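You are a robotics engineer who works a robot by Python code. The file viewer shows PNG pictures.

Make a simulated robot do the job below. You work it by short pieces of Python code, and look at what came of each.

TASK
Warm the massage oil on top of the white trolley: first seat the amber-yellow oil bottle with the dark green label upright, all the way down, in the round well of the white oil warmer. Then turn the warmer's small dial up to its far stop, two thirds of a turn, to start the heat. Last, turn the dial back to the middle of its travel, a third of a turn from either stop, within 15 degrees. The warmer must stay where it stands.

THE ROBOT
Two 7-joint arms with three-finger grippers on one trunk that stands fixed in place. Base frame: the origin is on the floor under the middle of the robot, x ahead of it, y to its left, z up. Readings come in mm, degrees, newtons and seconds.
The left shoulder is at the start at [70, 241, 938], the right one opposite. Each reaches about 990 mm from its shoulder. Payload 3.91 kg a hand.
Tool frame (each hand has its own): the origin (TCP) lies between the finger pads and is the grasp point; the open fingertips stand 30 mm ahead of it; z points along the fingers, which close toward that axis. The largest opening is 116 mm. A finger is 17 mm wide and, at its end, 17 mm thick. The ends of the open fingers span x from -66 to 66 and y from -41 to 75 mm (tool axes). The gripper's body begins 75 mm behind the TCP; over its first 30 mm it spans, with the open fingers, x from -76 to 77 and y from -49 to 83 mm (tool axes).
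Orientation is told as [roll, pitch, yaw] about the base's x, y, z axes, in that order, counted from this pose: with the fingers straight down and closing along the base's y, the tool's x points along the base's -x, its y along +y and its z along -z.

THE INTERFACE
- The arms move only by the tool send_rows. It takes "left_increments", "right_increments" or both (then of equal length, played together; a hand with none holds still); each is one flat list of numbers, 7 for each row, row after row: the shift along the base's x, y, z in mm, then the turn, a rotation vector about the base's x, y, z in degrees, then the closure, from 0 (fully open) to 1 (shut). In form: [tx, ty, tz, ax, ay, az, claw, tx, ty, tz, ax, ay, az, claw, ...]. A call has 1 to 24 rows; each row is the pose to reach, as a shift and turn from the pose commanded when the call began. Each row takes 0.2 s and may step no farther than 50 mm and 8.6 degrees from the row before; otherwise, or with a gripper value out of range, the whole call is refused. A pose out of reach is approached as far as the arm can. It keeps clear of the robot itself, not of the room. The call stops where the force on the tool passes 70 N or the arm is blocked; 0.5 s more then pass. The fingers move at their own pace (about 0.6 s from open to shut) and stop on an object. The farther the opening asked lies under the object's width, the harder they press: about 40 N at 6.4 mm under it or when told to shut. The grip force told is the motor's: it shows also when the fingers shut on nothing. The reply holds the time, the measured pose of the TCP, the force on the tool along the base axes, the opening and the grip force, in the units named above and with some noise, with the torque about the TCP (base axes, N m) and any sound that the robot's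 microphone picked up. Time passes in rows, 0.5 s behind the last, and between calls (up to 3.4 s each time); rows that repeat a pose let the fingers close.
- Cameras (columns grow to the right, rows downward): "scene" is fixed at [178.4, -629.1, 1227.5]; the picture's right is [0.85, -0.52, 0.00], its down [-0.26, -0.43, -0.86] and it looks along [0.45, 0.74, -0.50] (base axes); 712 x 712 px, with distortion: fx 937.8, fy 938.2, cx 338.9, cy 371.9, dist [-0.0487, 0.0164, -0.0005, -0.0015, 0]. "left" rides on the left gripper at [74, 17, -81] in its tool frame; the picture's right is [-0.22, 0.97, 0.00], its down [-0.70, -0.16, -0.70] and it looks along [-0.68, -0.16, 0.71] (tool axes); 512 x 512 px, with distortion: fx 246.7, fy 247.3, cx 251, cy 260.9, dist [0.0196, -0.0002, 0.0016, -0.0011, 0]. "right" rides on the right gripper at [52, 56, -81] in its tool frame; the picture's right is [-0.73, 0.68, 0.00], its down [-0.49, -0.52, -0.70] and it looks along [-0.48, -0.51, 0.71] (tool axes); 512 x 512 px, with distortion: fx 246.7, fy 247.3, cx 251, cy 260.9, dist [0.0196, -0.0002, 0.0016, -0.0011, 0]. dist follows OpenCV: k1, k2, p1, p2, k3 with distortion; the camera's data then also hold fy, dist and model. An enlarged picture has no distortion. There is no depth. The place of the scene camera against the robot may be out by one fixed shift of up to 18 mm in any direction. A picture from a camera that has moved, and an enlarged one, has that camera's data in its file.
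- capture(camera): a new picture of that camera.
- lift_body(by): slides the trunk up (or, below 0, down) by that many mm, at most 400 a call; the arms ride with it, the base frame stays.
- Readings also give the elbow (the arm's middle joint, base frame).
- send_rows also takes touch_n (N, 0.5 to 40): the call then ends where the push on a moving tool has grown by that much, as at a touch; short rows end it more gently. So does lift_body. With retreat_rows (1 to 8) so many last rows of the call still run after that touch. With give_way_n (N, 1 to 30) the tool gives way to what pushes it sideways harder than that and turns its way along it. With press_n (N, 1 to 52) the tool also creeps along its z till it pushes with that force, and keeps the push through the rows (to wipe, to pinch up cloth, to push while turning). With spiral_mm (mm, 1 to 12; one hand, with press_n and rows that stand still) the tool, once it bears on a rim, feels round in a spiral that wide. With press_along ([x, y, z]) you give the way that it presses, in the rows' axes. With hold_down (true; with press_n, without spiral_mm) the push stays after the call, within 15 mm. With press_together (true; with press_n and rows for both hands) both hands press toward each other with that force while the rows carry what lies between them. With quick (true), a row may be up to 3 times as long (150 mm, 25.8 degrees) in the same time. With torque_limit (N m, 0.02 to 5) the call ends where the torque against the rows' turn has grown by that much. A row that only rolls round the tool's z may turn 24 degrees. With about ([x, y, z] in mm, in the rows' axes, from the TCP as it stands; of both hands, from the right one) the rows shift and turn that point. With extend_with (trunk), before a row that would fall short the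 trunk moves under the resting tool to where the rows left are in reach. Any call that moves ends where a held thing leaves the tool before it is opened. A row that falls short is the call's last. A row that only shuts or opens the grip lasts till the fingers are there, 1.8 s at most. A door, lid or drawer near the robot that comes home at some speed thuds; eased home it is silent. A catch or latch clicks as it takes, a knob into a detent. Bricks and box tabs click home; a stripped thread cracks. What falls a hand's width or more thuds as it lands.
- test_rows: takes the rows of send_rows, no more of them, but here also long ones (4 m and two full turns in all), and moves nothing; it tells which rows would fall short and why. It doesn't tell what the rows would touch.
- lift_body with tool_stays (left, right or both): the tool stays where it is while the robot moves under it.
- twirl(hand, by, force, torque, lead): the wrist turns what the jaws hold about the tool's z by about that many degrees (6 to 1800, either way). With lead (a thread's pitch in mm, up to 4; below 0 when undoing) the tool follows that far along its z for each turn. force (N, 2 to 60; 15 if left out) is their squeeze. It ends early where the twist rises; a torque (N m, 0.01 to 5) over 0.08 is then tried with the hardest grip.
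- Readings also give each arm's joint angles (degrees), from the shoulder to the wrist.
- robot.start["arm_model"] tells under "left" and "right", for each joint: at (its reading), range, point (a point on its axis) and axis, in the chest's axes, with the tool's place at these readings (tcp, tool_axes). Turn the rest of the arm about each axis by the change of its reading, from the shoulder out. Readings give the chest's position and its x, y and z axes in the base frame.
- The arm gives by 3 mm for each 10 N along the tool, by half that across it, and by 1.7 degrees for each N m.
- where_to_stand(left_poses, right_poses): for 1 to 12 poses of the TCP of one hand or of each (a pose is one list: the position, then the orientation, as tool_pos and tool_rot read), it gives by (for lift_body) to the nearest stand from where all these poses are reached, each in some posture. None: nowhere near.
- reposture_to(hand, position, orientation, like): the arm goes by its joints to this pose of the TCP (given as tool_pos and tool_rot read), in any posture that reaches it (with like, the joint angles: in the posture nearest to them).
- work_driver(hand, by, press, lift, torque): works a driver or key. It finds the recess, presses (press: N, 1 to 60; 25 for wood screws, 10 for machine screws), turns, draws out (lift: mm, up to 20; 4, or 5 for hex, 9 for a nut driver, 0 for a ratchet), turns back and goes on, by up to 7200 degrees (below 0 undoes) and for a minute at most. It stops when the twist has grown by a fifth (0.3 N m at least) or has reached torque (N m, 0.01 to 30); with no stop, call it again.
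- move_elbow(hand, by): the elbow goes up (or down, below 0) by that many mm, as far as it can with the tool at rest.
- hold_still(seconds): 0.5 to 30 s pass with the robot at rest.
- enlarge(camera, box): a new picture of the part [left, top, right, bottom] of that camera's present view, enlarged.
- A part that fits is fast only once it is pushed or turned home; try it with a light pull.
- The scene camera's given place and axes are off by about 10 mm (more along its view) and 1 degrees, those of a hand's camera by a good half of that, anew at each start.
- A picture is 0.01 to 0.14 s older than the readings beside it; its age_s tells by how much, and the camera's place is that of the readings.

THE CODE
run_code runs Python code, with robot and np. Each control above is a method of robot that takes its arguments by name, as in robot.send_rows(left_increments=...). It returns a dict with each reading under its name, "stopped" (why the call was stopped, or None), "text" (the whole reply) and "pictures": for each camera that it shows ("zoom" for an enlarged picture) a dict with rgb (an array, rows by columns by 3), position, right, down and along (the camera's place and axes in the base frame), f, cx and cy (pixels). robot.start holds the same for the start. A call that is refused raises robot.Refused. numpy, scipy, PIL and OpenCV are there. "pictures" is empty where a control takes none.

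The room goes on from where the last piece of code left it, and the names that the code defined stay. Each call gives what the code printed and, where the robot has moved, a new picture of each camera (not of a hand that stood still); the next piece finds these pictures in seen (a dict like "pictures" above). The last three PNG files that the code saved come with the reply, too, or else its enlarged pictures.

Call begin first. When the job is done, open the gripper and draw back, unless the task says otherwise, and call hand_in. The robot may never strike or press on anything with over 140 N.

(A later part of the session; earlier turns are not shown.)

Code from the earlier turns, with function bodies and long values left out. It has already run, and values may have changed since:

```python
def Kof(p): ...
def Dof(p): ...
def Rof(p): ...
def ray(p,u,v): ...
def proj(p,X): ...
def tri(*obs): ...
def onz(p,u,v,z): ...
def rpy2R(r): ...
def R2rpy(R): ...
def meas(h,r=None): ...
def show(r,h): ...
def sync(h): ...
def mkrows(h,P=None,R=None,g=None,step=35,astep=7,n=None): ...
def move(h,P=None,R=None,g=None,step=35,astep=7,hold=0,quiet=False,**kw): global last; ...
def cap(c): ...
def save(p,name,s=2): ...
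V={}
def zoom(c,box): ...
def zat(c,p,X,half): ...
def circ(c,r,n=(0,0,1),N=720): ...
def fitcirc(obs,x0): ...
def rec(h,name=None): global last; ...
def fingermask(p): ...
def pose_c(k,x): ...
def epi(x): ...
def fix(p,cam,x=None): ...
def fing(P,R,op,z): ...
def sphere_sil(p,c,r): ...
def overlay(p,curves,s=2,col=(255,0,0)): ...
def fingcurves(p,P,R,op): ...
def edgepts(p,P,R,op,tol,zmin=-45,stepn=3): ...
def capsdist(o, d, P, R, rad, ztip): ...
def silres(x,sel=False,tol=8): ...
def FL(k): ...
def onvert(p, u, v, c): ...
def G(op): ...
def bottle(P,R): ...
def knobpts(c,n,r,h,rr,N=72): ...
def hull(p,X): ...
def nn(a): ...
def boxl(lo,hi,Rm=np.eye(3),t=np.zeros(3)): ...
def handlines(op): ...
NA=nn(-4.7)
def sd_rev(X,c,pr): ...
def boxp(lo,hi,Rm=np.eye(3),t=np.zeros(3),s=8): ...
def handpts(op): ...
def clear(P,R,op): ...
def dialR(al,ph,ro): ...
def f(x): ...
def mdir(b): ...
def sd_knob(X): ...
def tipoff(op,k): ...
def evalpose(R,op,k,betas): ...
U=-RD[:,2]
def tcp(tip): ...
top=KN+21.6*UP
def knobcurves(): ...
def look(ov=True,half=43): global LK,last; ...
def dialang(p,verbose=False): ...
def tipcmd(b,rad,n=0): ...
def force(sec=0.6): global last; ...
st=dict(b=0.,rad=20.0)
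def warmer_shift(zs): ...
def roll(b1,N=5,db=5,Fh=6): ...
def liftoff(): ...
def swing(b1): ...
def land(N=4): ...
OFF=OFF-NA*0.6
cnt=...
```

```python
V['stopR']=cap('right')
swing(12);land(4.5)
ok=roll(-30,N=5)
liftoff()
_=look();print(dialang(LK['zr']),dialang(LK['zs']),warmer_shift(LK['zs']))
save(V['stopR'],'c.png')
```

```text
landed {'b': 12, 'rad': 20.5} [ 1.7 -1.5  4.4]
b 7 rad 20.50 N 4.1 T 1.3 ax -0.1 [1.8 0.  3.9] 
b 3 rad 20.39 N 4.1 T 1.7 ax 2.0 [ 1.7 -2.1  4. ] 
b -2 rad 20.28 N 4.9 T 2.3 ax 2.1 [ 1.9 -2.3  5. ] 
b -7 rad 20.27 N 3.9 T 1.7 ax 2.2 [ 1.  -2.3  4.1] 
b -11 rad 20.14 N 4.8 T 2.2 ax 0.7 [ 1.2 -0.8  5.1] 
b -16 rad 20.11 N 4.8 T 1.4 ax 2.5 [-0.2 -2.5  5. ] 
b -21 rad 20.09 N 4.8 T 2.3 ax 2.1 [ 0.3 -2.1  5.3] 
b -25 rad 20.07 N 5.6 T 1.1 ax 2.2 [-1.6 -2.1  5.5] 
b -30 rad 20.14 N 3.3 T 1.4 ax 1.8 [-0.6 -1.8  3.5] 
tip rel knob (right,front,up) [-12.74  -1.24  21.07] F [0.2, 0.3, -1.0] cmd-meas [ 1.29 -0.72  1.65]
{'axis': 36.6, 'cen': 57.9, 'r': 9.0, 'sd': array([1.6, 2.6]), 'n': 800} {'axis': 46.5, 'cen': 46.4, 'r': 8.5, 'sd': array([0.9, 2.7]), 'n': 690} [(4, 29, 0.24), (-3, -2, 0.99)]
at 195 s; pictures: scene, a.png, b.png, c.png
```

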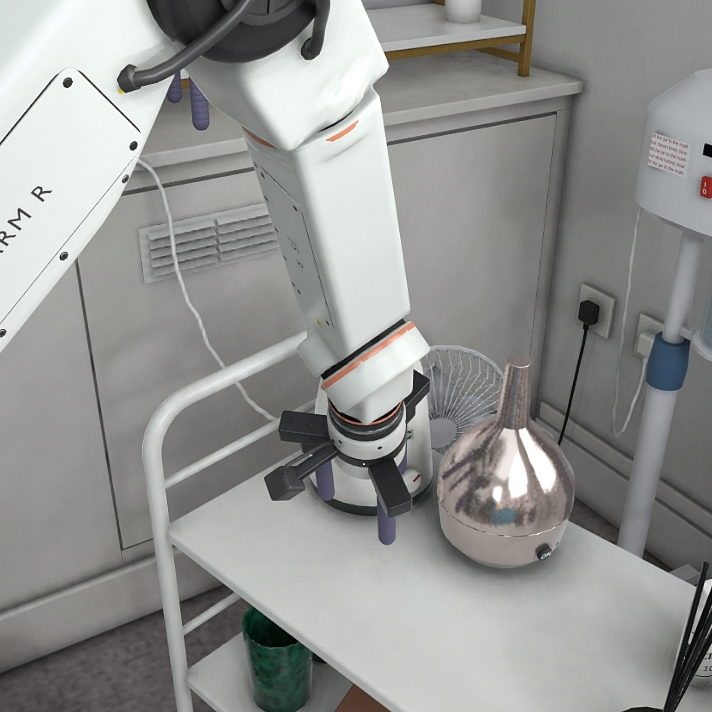

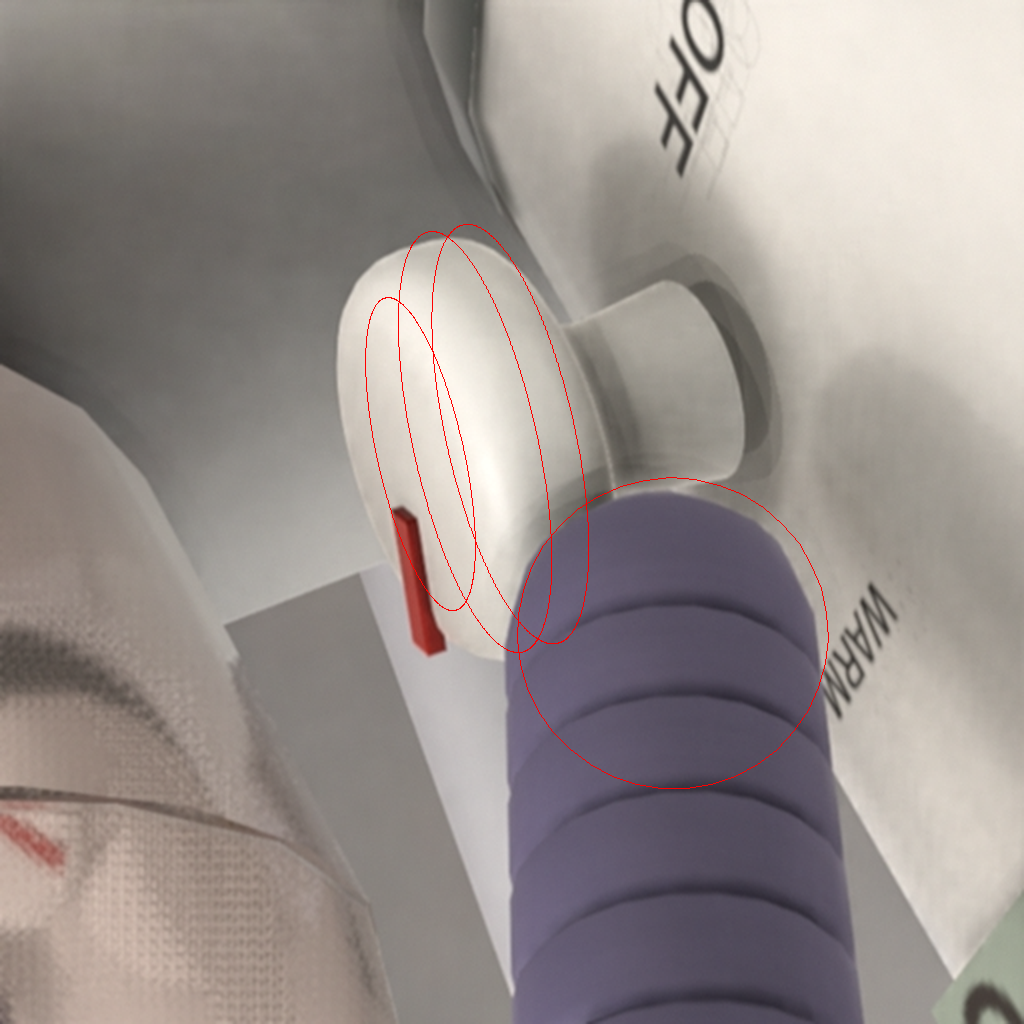

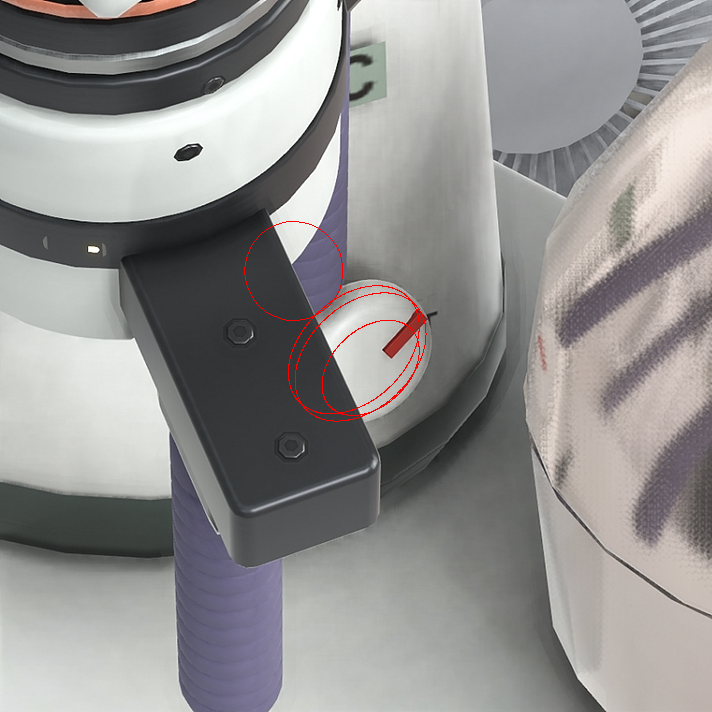

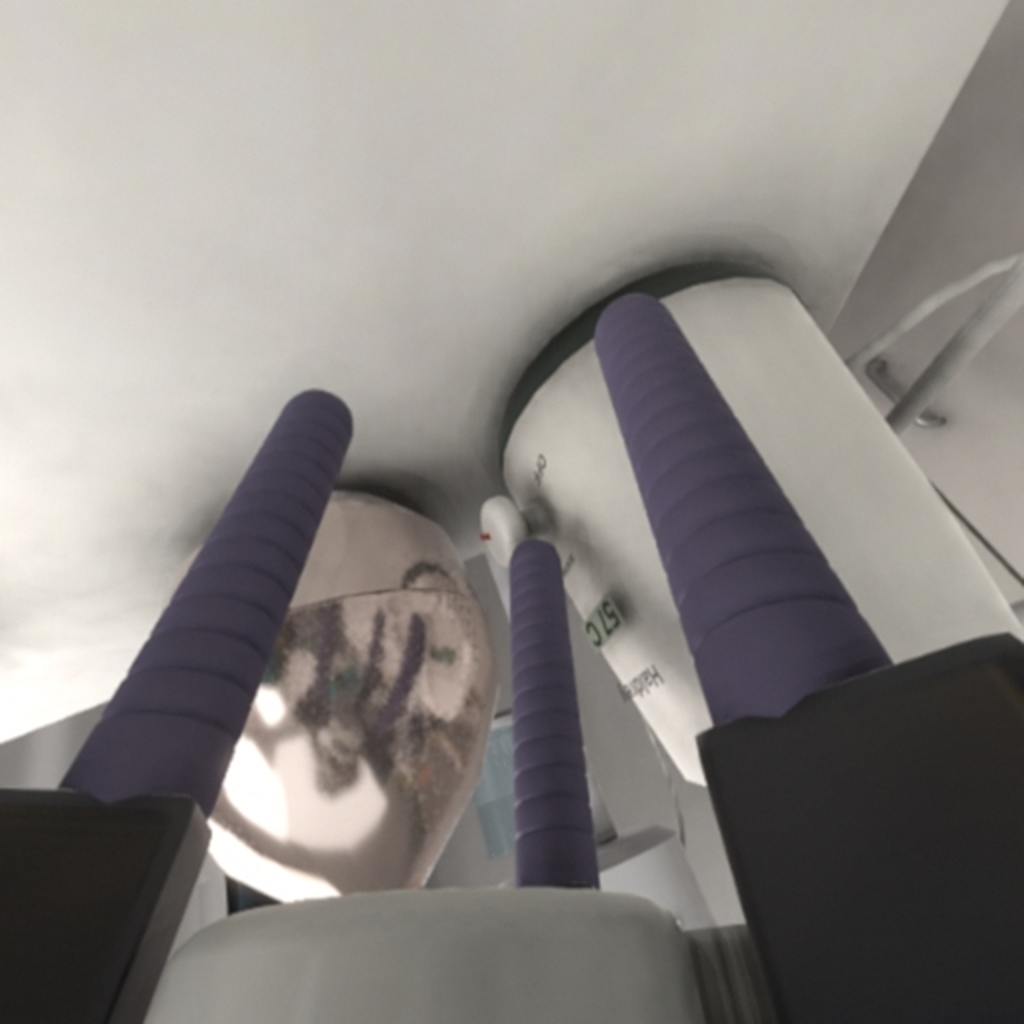

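```python
OFF=OFF-NA*0.5
swing(-3);land(4.5)
ok=roll(-22,N=5)
for i in range(6):
    zs=fix(zoom('scene',[348,422,468,542]),'scene');a=dialang(zs);print(a)
    if a is None or not ok or a['axis']<3 or st['b']<-38: break
    ok=roll(st['b']-min(4,a['axis']/1.7),N=5)
liftoff()
r=move('right',tipcmd(st['b'],25.5)+U*40,step=8,quiet=True)
r=move('right',tcp(top+U*180),step=20,hold=1)
ZF=fix(zoom('scene',[360,430,450,520]),'scene');print(dialang(ZF))
ZF1=fix(zoom('scene',[290,320,470,530]),'scene')
```

```text
landed {'b': -3, 'rad': 20.5} [-0.8  0.9  4.5]
b -8 rad 20.50 N 3.0 T 1.2 ax -0.8 [0.8 0.7 3.1] 
b -12 rad 20.26 N 3.9 T 1.1 ax -0.1 [0.2 0.1 4. ] 
b -17 rad 20.12 N 4.3 T 1.4 ax -0.7 [0.1 0.7 4.5] 
b -22 rad 20.03 N 4.7 T 3.1 ax -0.1 [1.1 0.  5.5] 
{'axis': 14.4, 'cen': 17.9, 'r': 8.8, 'sd': array([0.8, 3. ]), 'n': 688}
b -26 rad 20.00 N 3.8 T 1.8 ax -1.5 [0.1 1.5 4.2] 
{'axis': 7.7, 'cen': 12.2, 'r': 8.9, 'sd': array([0.8, 3. ]), 'n': 687}
b -30 rad 19.85 N 3.9 T 1.8 ax -0.8 [-0.3  0.8  4.3] 
{'axis': 7.7, 'cen': 12.0, 'r': 8.9, 'sd': array([0.8, 3. ]), 'n': 682}
b -34 rad 19.72 N 4.2 T 2.1 ax 1.0 [-0.7 -0.9  4.6] 
{'axis': -0.7, 'cen': 4.6, 'r': 9.0, 'sd': array([0.8, 3.1]), 'n': 673}
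stop: None | pos [539.1, -91.6, 825.0] rot [1.9, -24.2, 47.4] F [0.7, 0.4, -0.1] M [0.01, 0.0, -0.01] open 71.9 gf 0.0
   joints [163.4, 9.4, 16.7, 122.0, 12.3, -29.4, -32.9] elbow [205.4, -292.3, 1282.5] chest [3.9, 0.1, 938.4]
   > right joints allow a turn about the tool's z of: [160.0, -210.0]
{'axis': -1.6, 'cen': 4.3, 'r': 9.0, 'sd': array([0.8, 3.1]), 'n': 1223}
at 212 s; pictures: scene, right, 312_zoom.png, 316_zoom.png, 317_zoom.png
```

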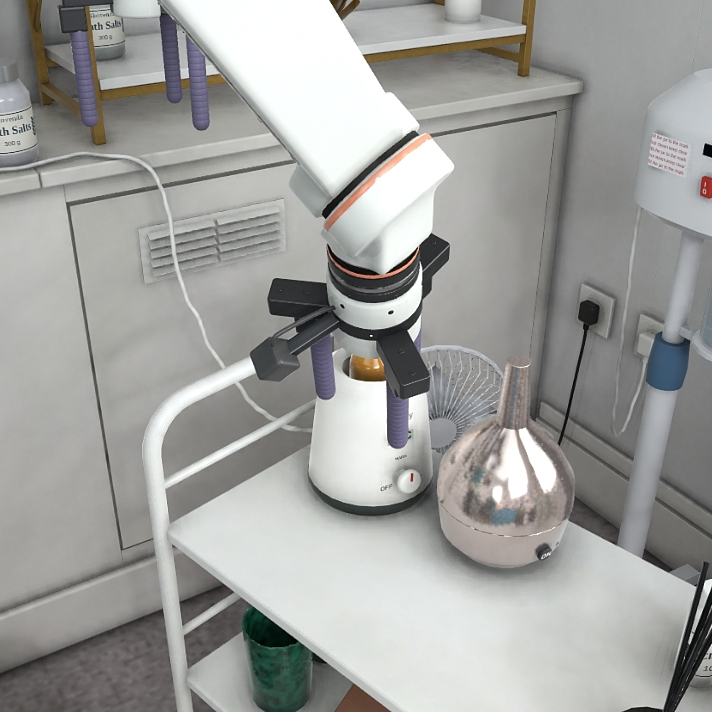

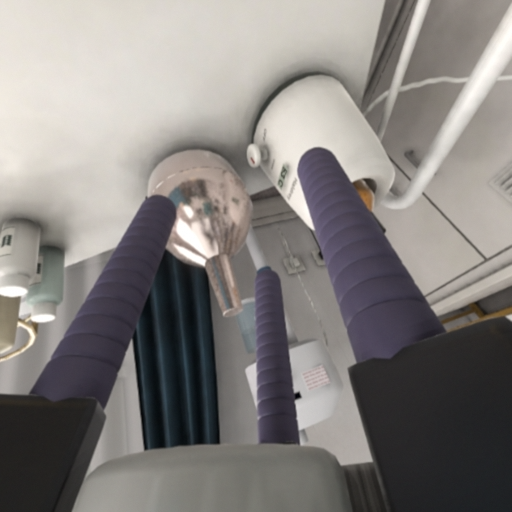

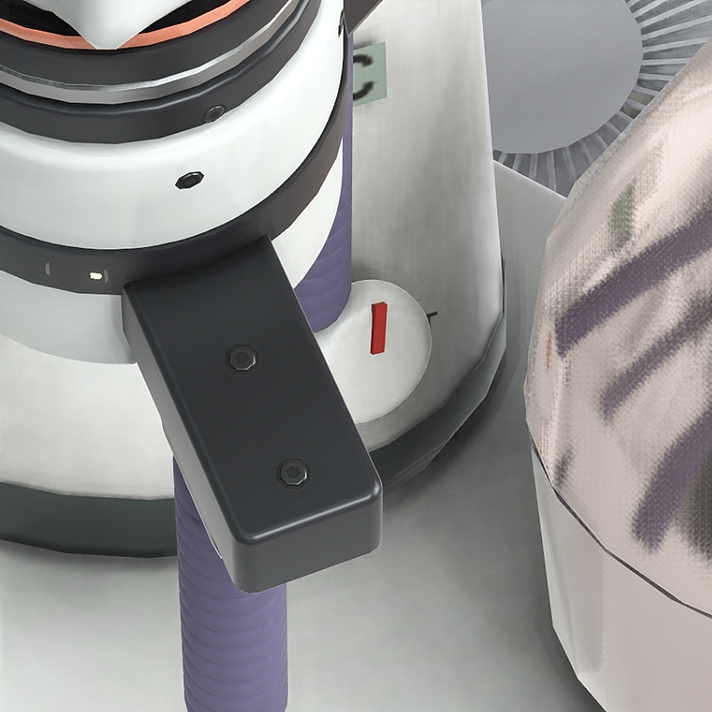

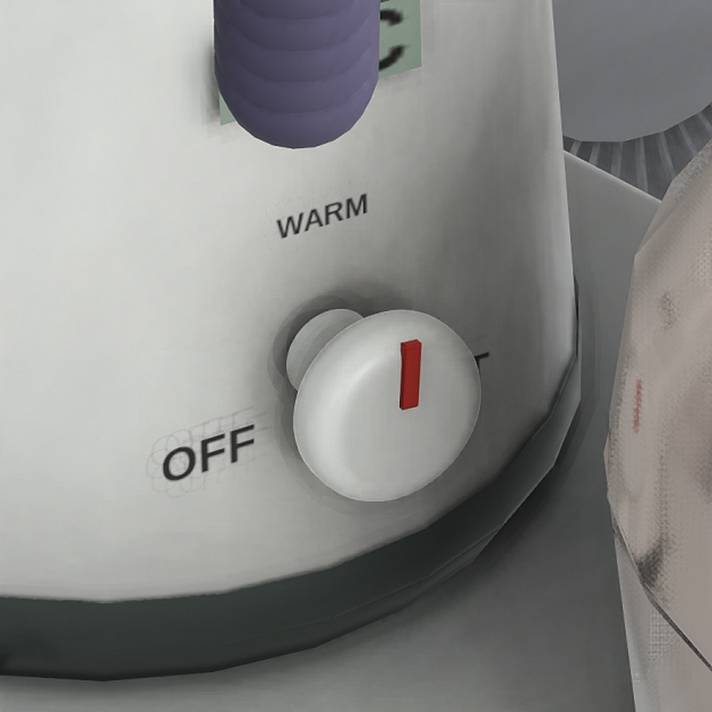

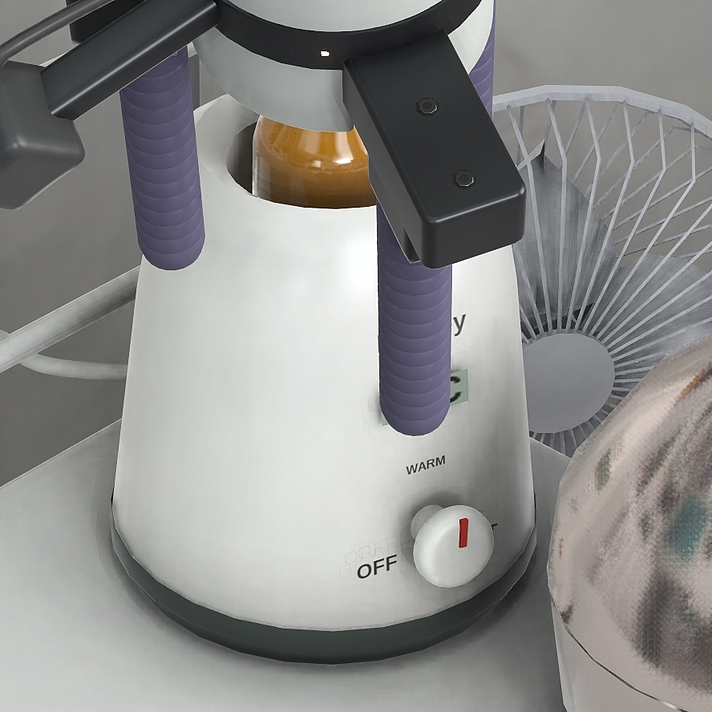

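```python
r=move('right',[560,-240,950],rpy2R([0,0,95]),0.0,step=25,astep=6,hold=2)
r=robot.hold_still(seconds=3);last=r
p=fix(cap('right'),'right');zr=fix(zat('right',p,[636,30,700],55),'right')
ZF=fix(zoom('scene',[360,430,450,520]),'scene');print(dialang(ZF))
ZF1=fix(zoom('scene',[280,290,500,530]),'scene')
print(r['left_opening'],r['right_opening'])
```

```text
stop: None | pos [558.2, -240.1, 950.3] rot [0.2, 0.1, 95.2] F [-1.1, 0.9, -0.2] M [0.0, -0.02, 0.0] open 116.3 gf 0.0
   joints [165.7, 16.4, 13.6, 99.6, 4.2, -84.0, -54.3] elbow [187.6, -339.9, 1278.8] chest [3.8, -0.1, 938.0]
   > right joints allow a turn about the tool's z of: [140.0, -200.0]
{'axis': -1.5, 'cen': 4.3, 'r': 9.0, 'sd': array([0.8, 3.1]), 'n': 1224}
116.1 116.3
at 217 s; pictures: scene, right, 322_zoom.png, 323_zoom.png, 324_zoom.png
```

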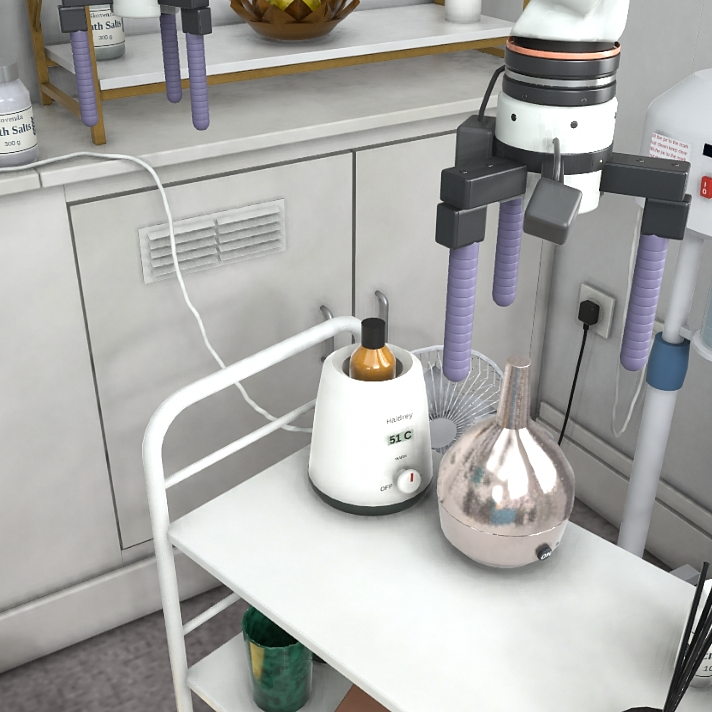

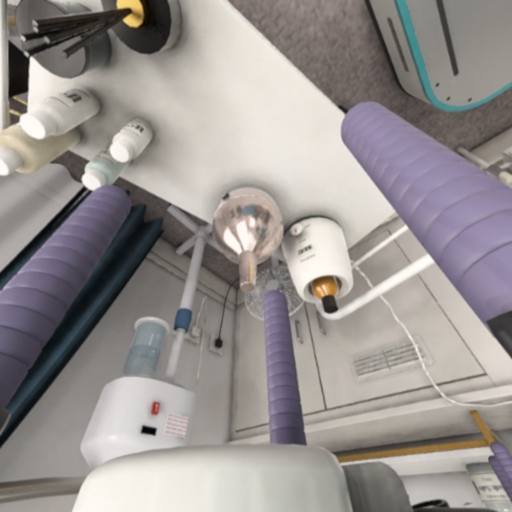

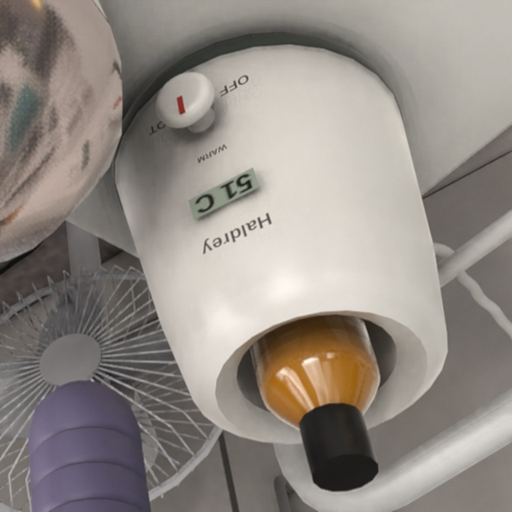

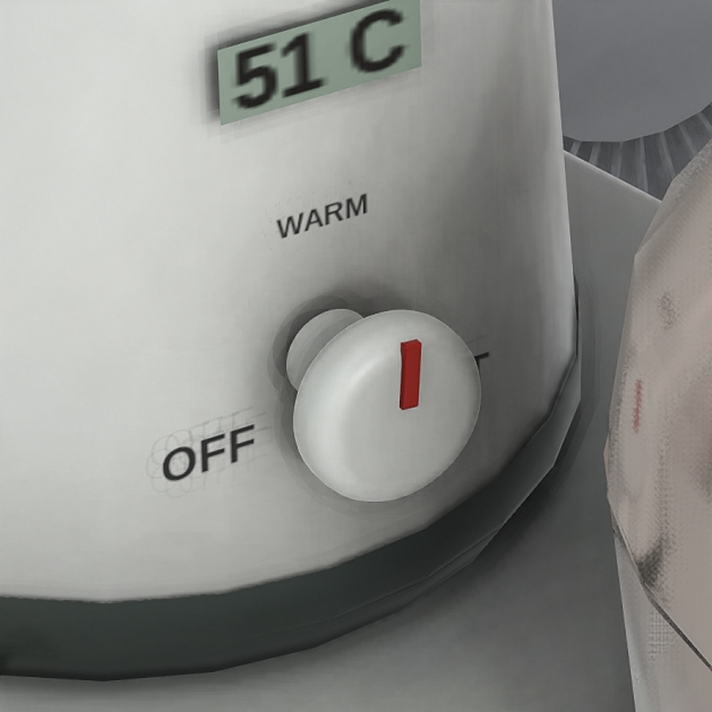

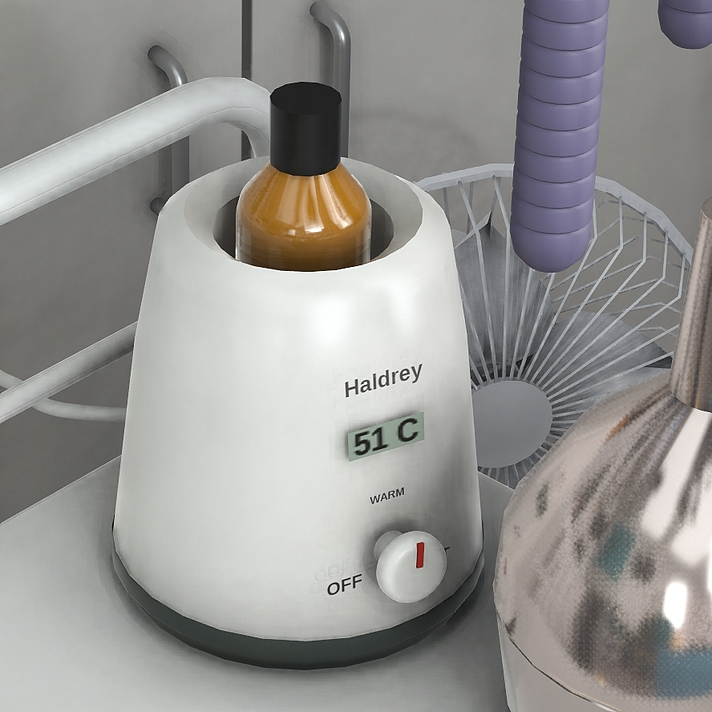

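Request:
hand_in()

```text
Handed in.
```

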